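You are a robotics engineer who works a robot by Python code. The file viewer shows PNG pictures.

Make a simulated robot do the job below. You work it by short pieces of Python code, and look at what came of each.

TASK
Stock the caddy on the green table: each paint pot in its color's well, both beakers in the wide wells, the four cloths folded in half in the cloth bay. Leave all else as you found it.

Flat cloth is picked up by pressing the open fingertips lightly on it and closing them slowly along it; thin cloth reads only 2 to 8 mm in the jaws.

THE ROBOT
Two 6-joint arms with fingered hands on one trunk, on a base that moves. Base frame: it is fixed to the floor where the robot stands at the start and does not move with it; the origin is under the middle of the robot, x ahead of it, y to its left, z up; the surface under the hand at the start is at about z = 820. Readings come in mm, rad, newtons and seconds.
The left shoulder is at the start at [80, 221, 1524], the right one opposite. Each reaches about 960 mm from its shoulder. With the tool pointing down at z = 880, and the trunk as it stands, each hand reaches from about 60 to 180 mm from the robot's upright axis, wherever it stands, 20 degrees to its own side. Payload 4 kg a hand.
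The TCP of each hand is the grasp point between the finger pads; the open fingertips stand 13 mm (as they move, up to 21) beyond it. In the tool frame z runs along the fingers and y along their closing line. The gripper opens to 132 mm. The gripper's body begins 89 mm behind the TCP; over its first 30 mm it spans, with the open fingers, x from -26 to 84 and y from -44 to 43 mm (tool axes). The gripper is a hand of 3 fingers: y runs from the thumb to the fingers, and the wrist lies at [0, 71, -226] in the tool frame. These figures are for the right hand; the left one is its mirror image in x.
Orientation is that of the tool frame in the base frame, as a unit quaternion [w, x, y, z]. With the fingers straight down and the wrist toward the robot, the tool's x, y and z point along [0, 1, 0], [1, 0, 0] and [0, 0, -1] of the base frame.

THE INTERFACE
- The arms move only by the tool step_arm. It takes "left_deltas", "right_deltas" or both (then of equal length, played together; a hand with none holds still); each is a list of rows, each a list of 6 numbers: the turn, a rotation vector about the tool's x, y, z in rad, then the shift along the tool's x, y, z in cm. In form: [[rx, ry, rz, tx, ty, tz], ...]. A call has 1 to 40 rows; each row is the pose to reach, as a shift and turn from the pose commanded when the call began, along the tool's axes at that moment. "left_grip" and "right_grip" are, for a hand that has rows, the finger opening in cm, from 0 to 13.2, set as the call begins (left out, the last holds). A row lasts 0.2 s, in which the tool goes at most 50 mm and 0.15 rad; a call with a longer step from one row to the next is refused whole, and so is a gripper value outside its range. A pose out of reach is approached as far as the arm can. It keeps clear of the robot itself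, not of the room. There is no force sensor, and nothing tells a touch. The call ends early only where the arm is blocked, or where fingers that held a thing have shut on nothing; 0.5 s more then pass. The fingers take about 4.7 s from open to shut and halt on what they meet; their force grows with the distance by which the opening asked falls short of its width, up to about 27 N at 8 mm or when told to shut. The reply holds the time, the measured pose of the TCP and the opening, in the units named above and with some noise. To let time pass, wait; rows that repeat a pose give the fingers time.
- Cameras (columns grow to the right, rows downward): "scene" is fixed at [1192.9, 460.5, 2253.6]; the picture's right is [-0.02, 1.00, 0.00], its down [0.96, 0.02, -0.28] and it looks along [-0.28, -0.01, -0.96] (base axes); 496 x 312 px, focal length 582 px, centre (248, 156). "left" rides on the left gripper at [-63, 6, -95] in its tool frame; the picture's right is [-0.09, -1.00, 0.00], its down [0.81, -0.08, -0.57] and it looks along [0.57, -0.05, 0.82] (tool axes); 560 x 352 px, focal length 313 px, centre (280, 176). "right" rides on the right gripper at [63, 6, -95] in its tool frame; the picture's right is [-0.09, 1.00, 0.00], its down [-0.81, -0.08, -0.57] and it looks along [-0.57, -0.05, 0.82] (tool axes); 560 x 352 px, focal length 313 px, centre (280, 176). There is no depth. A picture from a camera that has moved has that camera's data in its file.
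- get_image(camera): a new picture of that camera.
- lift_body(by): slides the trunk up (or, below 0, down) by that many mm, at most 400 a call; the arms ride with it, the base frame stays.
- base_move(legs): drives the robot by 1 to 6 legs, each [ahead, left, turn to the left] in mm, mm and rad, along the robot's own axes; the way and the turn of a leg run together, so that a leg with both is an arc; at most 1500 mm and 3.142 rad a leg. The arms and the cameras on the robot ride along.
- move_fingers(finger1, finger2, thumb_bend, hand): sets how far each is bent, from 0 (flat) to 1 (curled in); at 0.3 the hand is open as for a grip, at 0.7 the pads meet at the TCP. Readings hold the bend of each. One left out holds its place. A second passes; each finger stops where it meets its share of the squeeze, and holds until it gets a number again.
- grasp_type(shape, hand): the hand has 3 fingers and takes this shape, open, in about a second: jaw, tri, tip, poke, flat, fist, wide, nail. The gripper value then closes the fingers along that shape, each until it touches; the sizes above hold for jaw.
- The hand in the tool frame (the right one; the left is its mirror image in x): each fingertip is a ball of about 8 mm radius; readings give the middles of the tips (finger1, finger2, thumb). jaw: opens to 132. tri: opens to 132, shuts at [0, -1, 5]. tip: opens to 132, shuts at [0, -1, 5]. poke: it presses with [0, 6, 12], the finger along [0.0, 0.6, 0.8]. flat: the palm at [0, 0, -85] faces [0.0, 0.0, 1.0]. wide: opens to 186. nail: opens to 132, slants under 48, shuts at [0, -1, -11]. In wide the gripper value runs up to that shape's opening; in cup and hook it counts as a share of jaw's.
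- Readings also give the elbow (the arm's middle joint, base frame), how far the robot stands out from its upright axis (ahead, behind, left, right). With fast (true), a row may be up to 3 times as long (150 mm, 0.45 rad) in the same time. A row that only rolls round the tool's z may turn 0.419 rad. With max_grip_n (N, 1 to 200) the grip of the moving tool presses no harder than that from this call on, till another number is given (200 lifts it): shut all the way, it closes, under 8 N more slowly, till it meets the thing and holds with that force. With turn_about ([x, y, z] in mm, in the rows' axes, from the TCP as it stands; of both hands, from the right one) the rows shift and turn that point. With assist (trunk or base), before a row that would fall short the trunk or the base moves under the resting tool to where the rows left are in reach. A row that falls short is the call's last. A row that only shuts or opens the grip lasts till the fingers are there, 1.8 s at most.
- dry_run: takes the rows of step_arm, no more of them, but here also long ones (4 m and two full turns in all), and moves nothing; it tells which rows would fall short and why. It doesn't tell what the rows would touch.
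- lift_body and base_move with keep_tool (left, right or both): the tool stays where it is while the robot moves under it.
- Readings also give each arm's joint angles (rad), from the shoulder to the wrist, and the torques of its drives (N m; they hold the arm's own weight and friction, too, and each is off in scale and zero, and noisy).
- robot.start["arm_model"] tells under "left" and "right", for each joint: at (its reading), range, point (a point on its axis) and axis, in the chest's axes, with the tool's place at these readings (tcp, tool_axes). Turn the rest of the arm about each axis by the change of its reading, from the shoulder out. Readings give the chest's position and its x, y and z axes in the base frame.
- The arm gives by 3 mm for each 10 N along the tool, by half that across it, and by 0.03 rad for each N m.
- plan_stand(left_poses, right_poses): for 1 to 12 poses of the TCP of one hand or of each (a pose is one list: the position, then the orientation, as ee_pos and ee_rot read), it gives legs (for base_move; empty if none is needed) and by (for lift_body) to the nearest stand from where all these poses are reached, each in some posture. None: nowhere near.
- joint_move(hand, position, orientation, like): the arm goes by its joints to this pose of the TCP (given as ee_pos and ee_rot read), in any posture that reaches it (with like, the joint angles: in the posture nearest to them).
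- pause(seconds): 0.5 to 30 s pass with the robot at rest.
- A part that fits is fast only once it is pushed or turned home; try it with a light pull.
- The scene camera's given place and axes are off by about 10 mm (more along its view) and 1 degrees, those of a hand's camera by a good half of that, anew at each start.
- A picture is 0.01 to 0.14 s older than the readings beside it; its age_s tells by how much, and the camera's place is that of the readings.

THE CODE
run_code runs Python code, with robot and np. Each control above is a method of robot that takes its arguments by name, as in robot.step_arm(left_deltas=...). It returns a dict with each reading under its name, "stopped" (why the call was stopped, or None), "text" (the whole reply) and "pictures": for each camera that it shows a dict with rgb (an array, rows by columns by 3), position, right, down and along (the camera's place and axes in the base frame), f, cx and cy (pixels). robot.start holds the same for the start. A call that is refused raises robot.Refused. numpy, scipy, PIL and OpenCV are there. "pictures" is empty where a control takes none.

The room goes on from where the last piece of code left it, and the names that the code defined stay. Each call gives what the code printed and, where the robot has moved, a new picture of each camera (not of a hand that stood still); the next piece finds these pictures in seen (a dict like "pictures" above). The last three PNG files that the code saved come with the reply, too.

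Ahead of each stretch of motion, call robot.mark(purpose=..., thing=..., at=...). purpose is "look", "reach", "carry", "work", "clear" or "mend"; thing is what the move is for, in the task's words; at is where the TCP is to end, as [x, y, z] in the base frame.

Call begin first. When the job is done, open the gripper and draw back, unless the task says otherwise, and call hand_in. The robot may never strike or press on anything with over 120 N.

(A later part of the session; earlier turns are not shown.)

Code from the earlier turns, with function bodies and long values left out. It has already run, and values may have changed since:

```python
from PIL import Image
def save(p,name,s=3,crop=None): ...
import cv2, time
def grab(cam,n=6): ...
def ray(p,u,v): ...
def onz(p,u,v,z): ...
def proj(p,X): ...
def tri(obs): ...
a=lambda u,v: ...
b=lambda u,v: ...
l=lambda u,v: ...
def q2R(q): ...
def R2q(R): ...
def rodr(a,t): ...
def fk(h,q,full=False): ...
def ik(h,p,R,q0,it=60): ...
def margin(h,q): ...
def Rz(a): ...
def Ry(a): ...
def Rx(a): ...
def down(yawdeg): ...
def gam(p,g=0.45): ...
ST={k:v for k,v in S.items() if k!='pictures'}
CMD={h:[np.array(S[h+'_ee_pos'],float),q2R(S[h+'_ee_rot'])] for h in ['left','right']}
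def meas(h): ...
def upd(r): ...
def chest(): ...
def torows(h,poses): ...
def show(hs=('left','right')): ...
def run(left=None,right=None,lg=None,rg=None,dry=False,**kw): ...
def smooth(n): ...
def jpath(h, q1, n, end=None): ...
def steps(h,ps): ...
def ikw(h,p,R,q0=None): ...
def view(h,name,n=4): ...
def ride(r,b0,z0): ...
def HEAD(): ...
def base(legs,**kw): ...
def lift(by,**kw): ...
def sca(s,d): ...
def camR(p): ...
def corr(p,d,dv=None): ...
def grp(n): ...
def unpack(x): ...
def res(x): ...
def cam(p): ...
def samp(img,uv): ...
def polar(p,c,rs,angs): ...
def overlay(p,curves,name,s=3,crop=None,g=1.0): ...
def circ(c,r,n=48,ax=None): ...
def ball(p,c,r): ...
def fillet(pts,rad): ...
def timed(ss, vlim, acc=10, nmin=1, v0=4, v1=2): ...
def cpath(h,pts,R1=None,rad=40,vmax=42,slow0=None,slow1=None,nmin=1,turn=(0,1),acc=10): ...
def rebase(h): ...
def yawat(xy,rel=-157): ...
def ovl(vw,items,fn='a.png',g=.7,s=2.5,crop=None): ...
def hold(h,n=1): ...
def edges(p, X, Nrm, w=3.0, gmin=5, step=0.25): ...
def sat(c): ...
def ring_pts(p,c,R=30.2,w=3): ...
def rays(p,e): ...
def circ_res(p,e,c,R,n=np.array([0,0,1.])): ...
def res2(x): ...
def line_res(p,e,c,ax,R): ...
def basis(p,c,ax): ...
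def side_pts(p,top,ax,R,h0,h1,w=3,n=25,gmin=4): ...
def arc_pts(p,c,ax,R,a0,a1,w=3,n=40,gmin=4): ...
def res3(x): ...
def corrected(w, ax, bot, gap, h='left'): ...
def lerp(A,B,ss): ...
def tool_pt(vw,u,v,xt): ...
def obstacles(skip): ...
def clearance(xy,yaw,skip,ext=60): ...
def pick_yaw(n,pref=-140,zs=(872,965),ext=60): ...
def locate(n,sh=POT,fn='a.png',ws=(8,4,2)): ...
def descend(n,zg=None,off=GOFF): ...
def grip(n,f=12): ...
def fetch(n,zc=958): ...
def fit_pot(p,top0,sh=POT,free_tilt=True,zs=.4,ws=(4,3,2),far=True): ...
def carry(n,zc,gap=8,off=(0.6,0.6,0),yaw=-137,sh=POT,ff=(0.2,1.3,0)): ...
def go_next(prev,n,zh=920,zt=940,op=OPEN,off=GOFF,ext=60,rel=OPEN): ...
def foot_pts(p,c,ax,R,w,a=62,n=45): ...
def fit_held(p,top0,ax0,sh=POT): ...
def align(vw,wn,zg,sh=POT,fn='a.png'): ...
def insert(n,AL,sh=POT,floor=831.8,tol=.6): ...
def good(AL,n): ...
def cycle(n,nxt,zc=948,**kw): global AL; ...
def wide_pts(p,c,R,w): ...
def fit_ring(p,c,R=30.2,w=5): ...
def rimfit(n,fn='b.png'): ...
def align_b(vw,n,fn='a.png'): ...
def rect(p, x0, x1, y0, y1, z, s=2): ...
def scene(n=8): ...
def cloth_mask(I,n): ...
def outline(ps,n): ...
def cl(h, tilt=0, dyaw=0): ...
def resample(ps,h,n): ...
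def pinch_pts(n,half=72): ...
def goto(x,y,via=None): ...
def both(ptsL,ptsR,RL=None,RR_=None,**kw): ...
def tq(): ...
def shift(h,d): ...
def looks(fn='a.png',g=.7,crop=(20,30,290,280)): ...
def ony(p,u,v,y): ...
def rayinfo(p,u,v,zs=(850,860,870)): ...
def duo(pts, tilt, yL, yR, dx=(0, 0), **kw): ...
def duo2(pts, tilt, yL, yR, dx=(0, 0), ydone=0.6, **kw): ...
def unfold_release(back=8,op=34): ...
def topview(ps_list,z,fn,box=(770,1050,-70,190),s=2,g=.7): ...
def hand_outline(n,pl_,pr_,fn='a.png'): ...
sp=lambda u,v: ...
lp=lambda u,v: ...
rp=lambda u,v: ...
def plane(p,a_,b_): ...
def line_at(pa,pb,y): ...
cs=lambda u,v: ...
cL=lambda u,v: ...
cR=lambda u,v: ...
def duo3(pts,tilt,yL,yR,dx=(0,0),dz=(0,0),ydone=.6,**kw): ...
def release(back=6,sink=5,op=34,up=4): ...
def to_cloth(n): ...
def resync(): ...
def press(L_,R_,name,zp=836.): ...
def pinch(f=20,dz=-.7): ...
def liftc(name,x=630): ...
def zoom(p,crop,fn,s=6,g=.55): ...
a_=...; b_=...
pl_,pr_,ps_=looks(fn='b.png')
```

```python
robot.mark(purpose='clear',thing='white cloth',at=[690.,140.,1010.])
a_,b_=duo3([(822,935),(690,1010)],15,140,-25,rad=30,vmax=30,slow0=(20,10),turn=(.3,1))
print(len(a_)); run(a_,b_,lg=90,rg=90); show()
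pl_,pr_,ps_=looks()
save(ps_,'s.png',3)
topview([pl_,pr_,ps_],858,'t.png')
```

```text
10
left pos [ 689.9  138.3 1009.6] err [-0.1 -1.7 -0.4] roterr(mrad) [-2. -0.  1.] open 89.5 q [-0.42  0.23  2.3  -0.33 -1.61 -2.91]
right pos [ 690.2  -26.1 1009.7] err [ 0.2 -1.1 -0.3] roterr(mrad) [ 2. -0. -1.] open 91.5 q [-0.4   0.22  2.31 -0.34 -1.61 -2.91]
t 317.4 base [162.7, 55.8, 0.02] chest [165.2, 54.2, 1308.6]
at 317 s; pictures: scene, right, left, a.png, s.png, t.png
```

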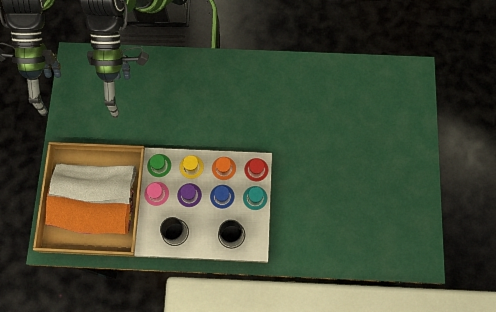

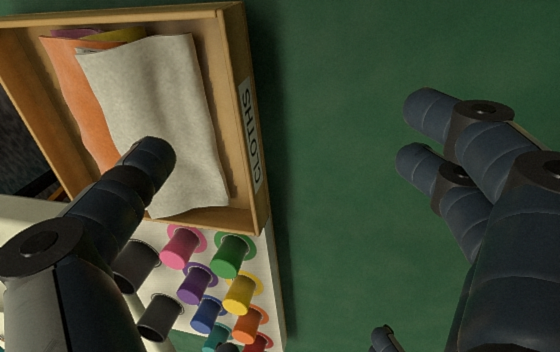

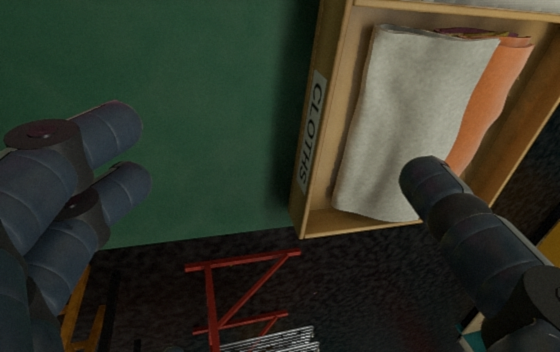

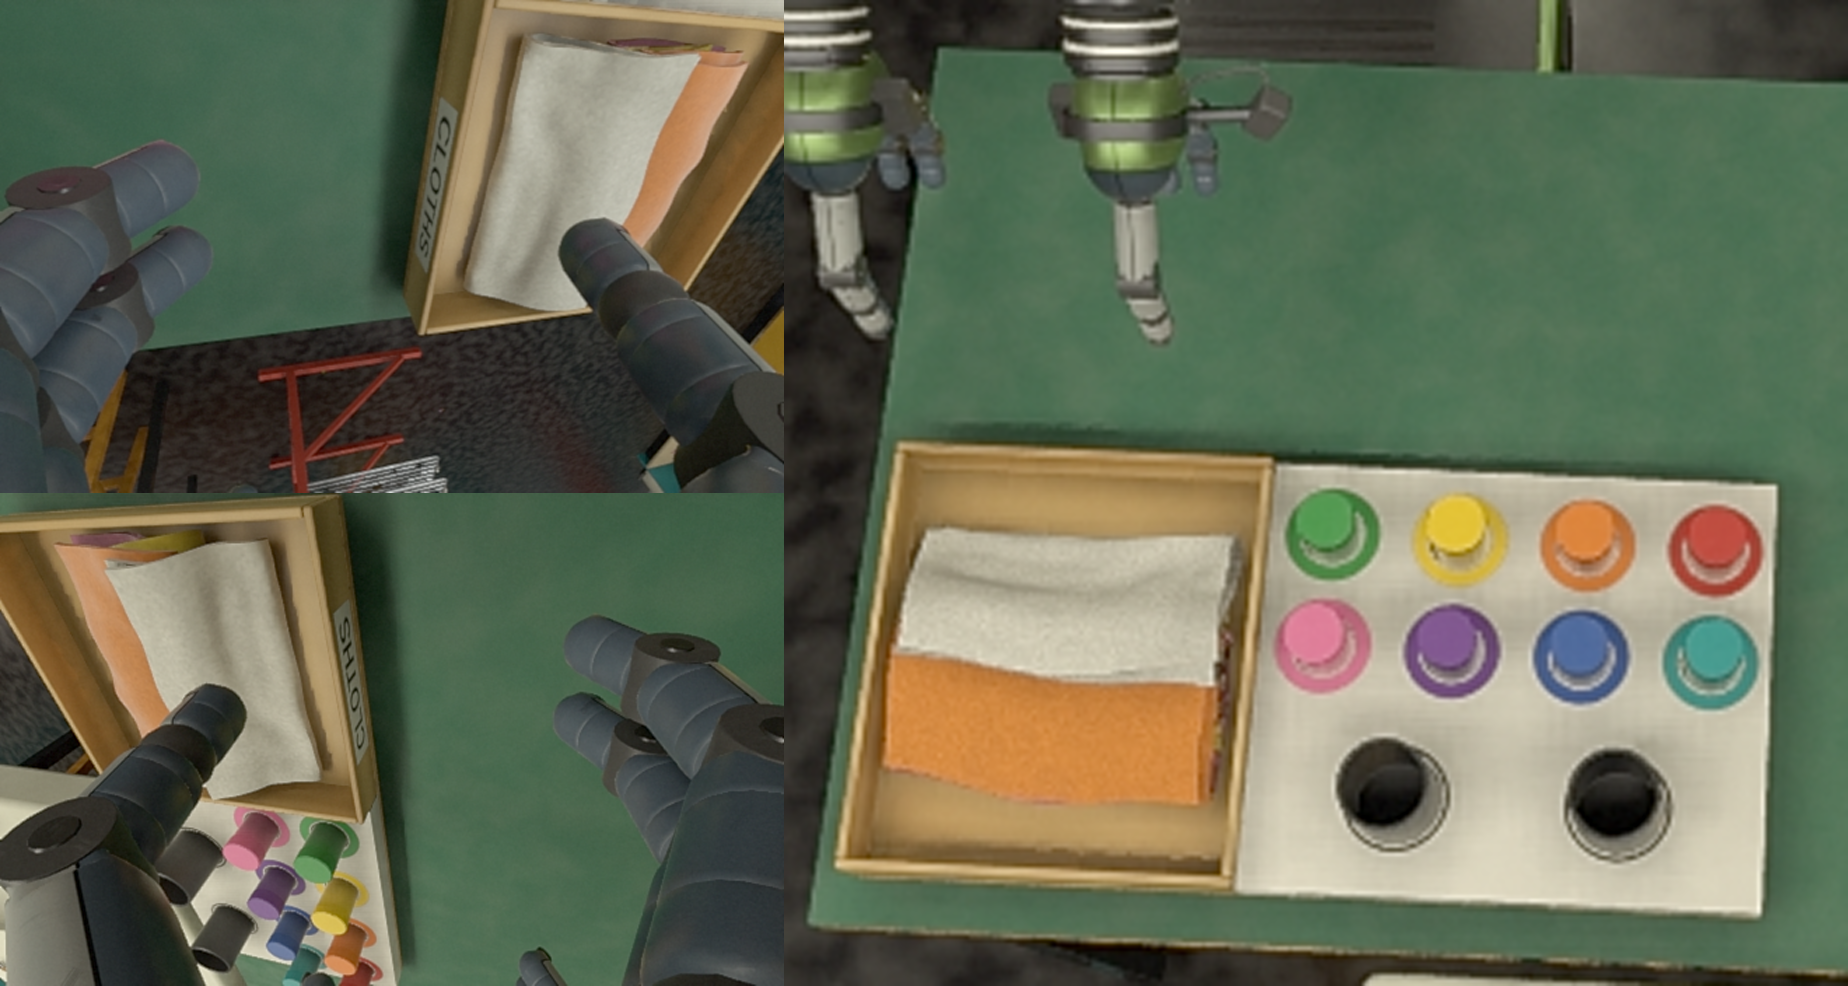

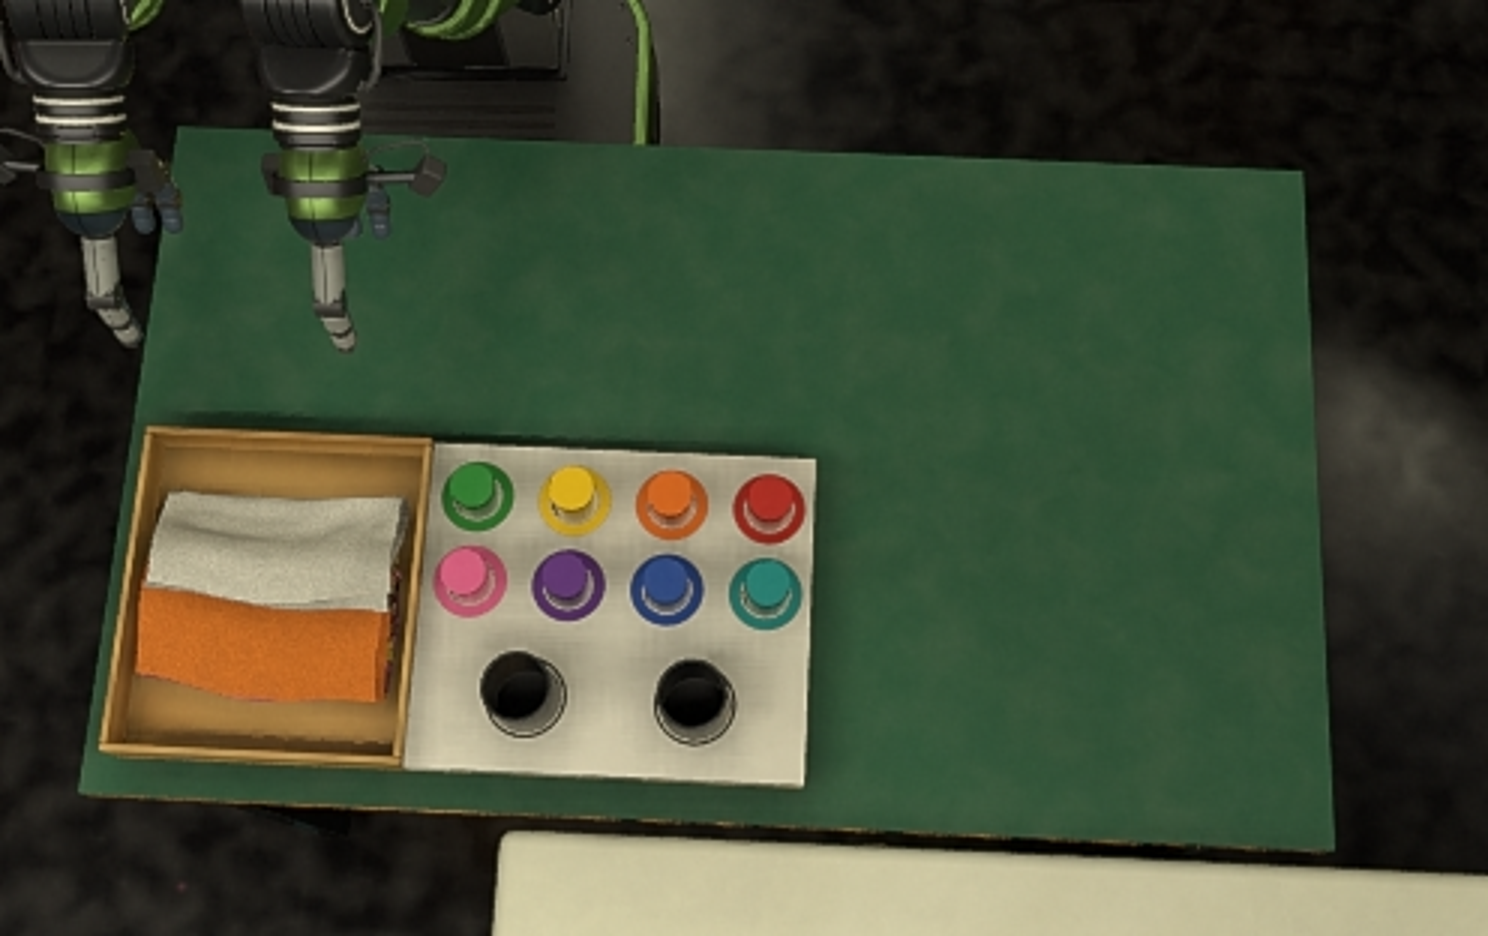

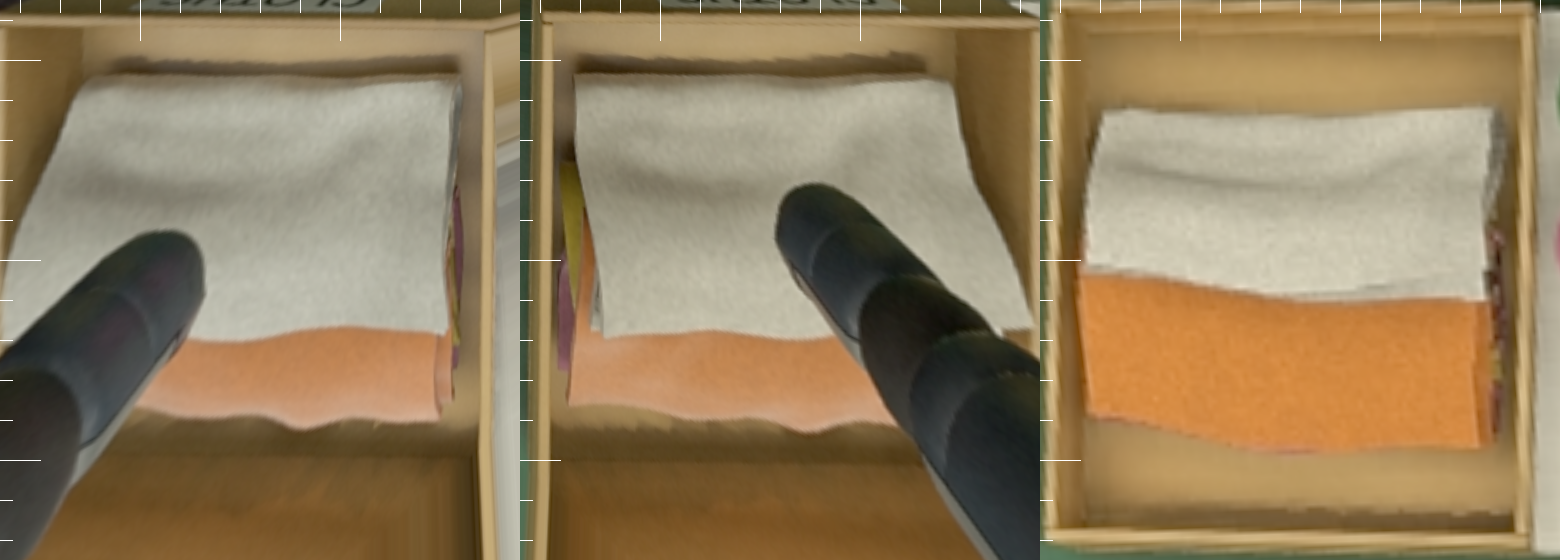

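```python
s0=grab('scene',5)
robot.pause(seconds=6)
s1=grab('scene',5)
st=robot.start['pictures']['scene']['rgb']
d=np.abs(cv2.GaussianBlur(s0['rgb'].astype(np.float32),(0,0),1)-cv2.GaussianBlur(s1['rgb'].astype(np.float32),(0,0),1)).max(2)
print('max change in caddy area',d[140:265,30:275].max())
im=np.vstack([np.clip(st,0,255).astype(np.uint8),np.clip(s1['rgb'],0,255).astype(np.uint8)])
Image.fromarray(cv2.resize(im,None,fx=2,fy=2,interpolation=cv2.INTER_CUBIC)).save('s.png')
```

```text
max change in caddy area 2.5408936
at 323 s; pictures: scene, s.png
```

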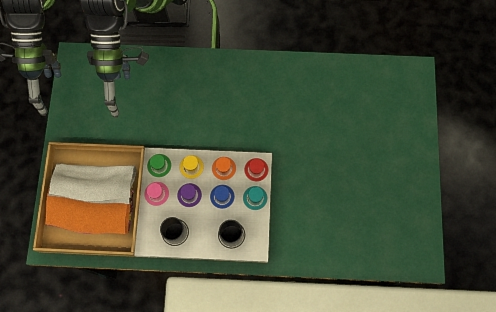

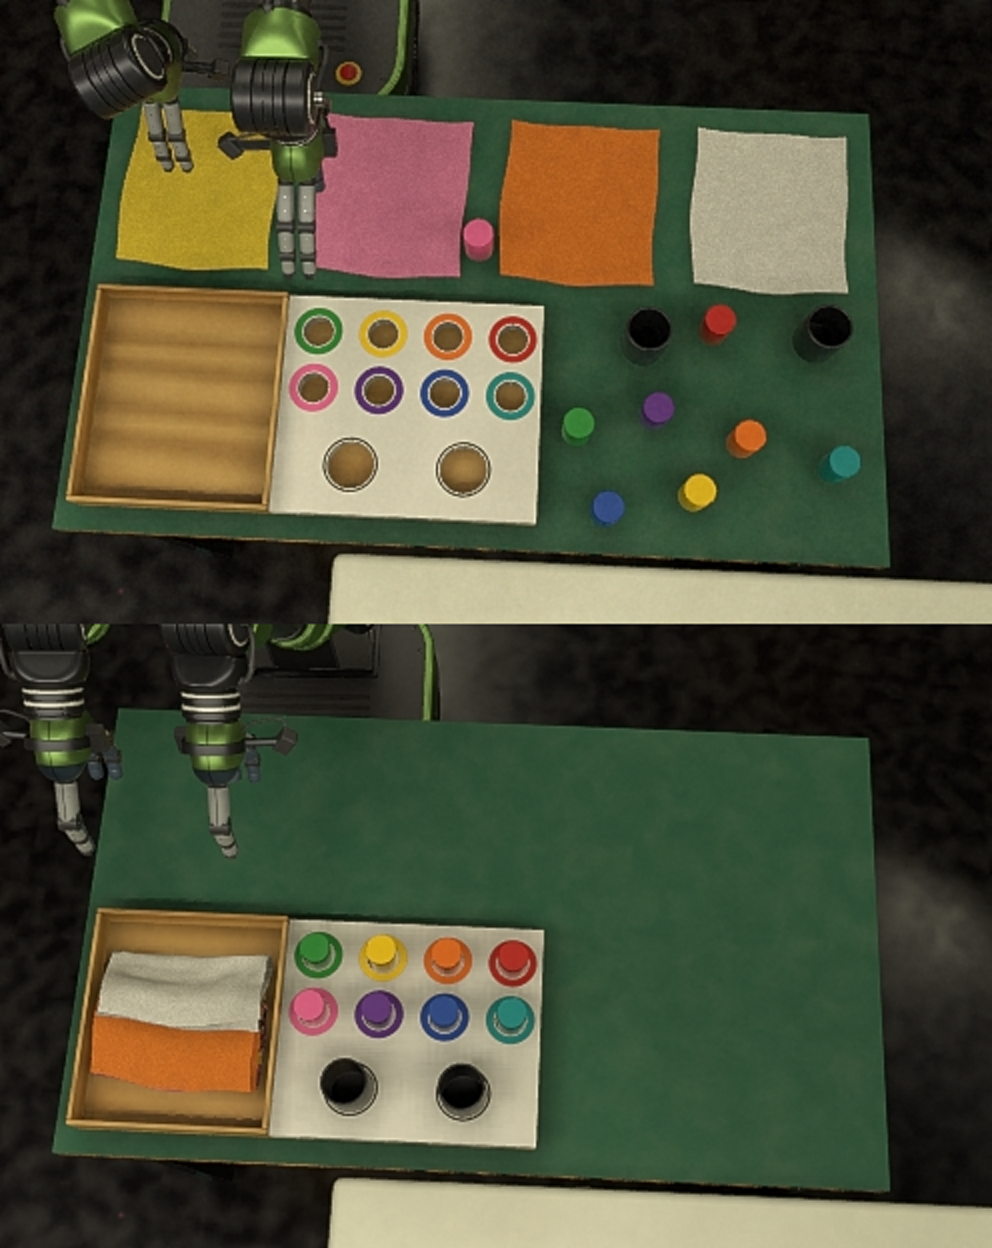

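Request:
hand_in()

```text
Handed in.
```

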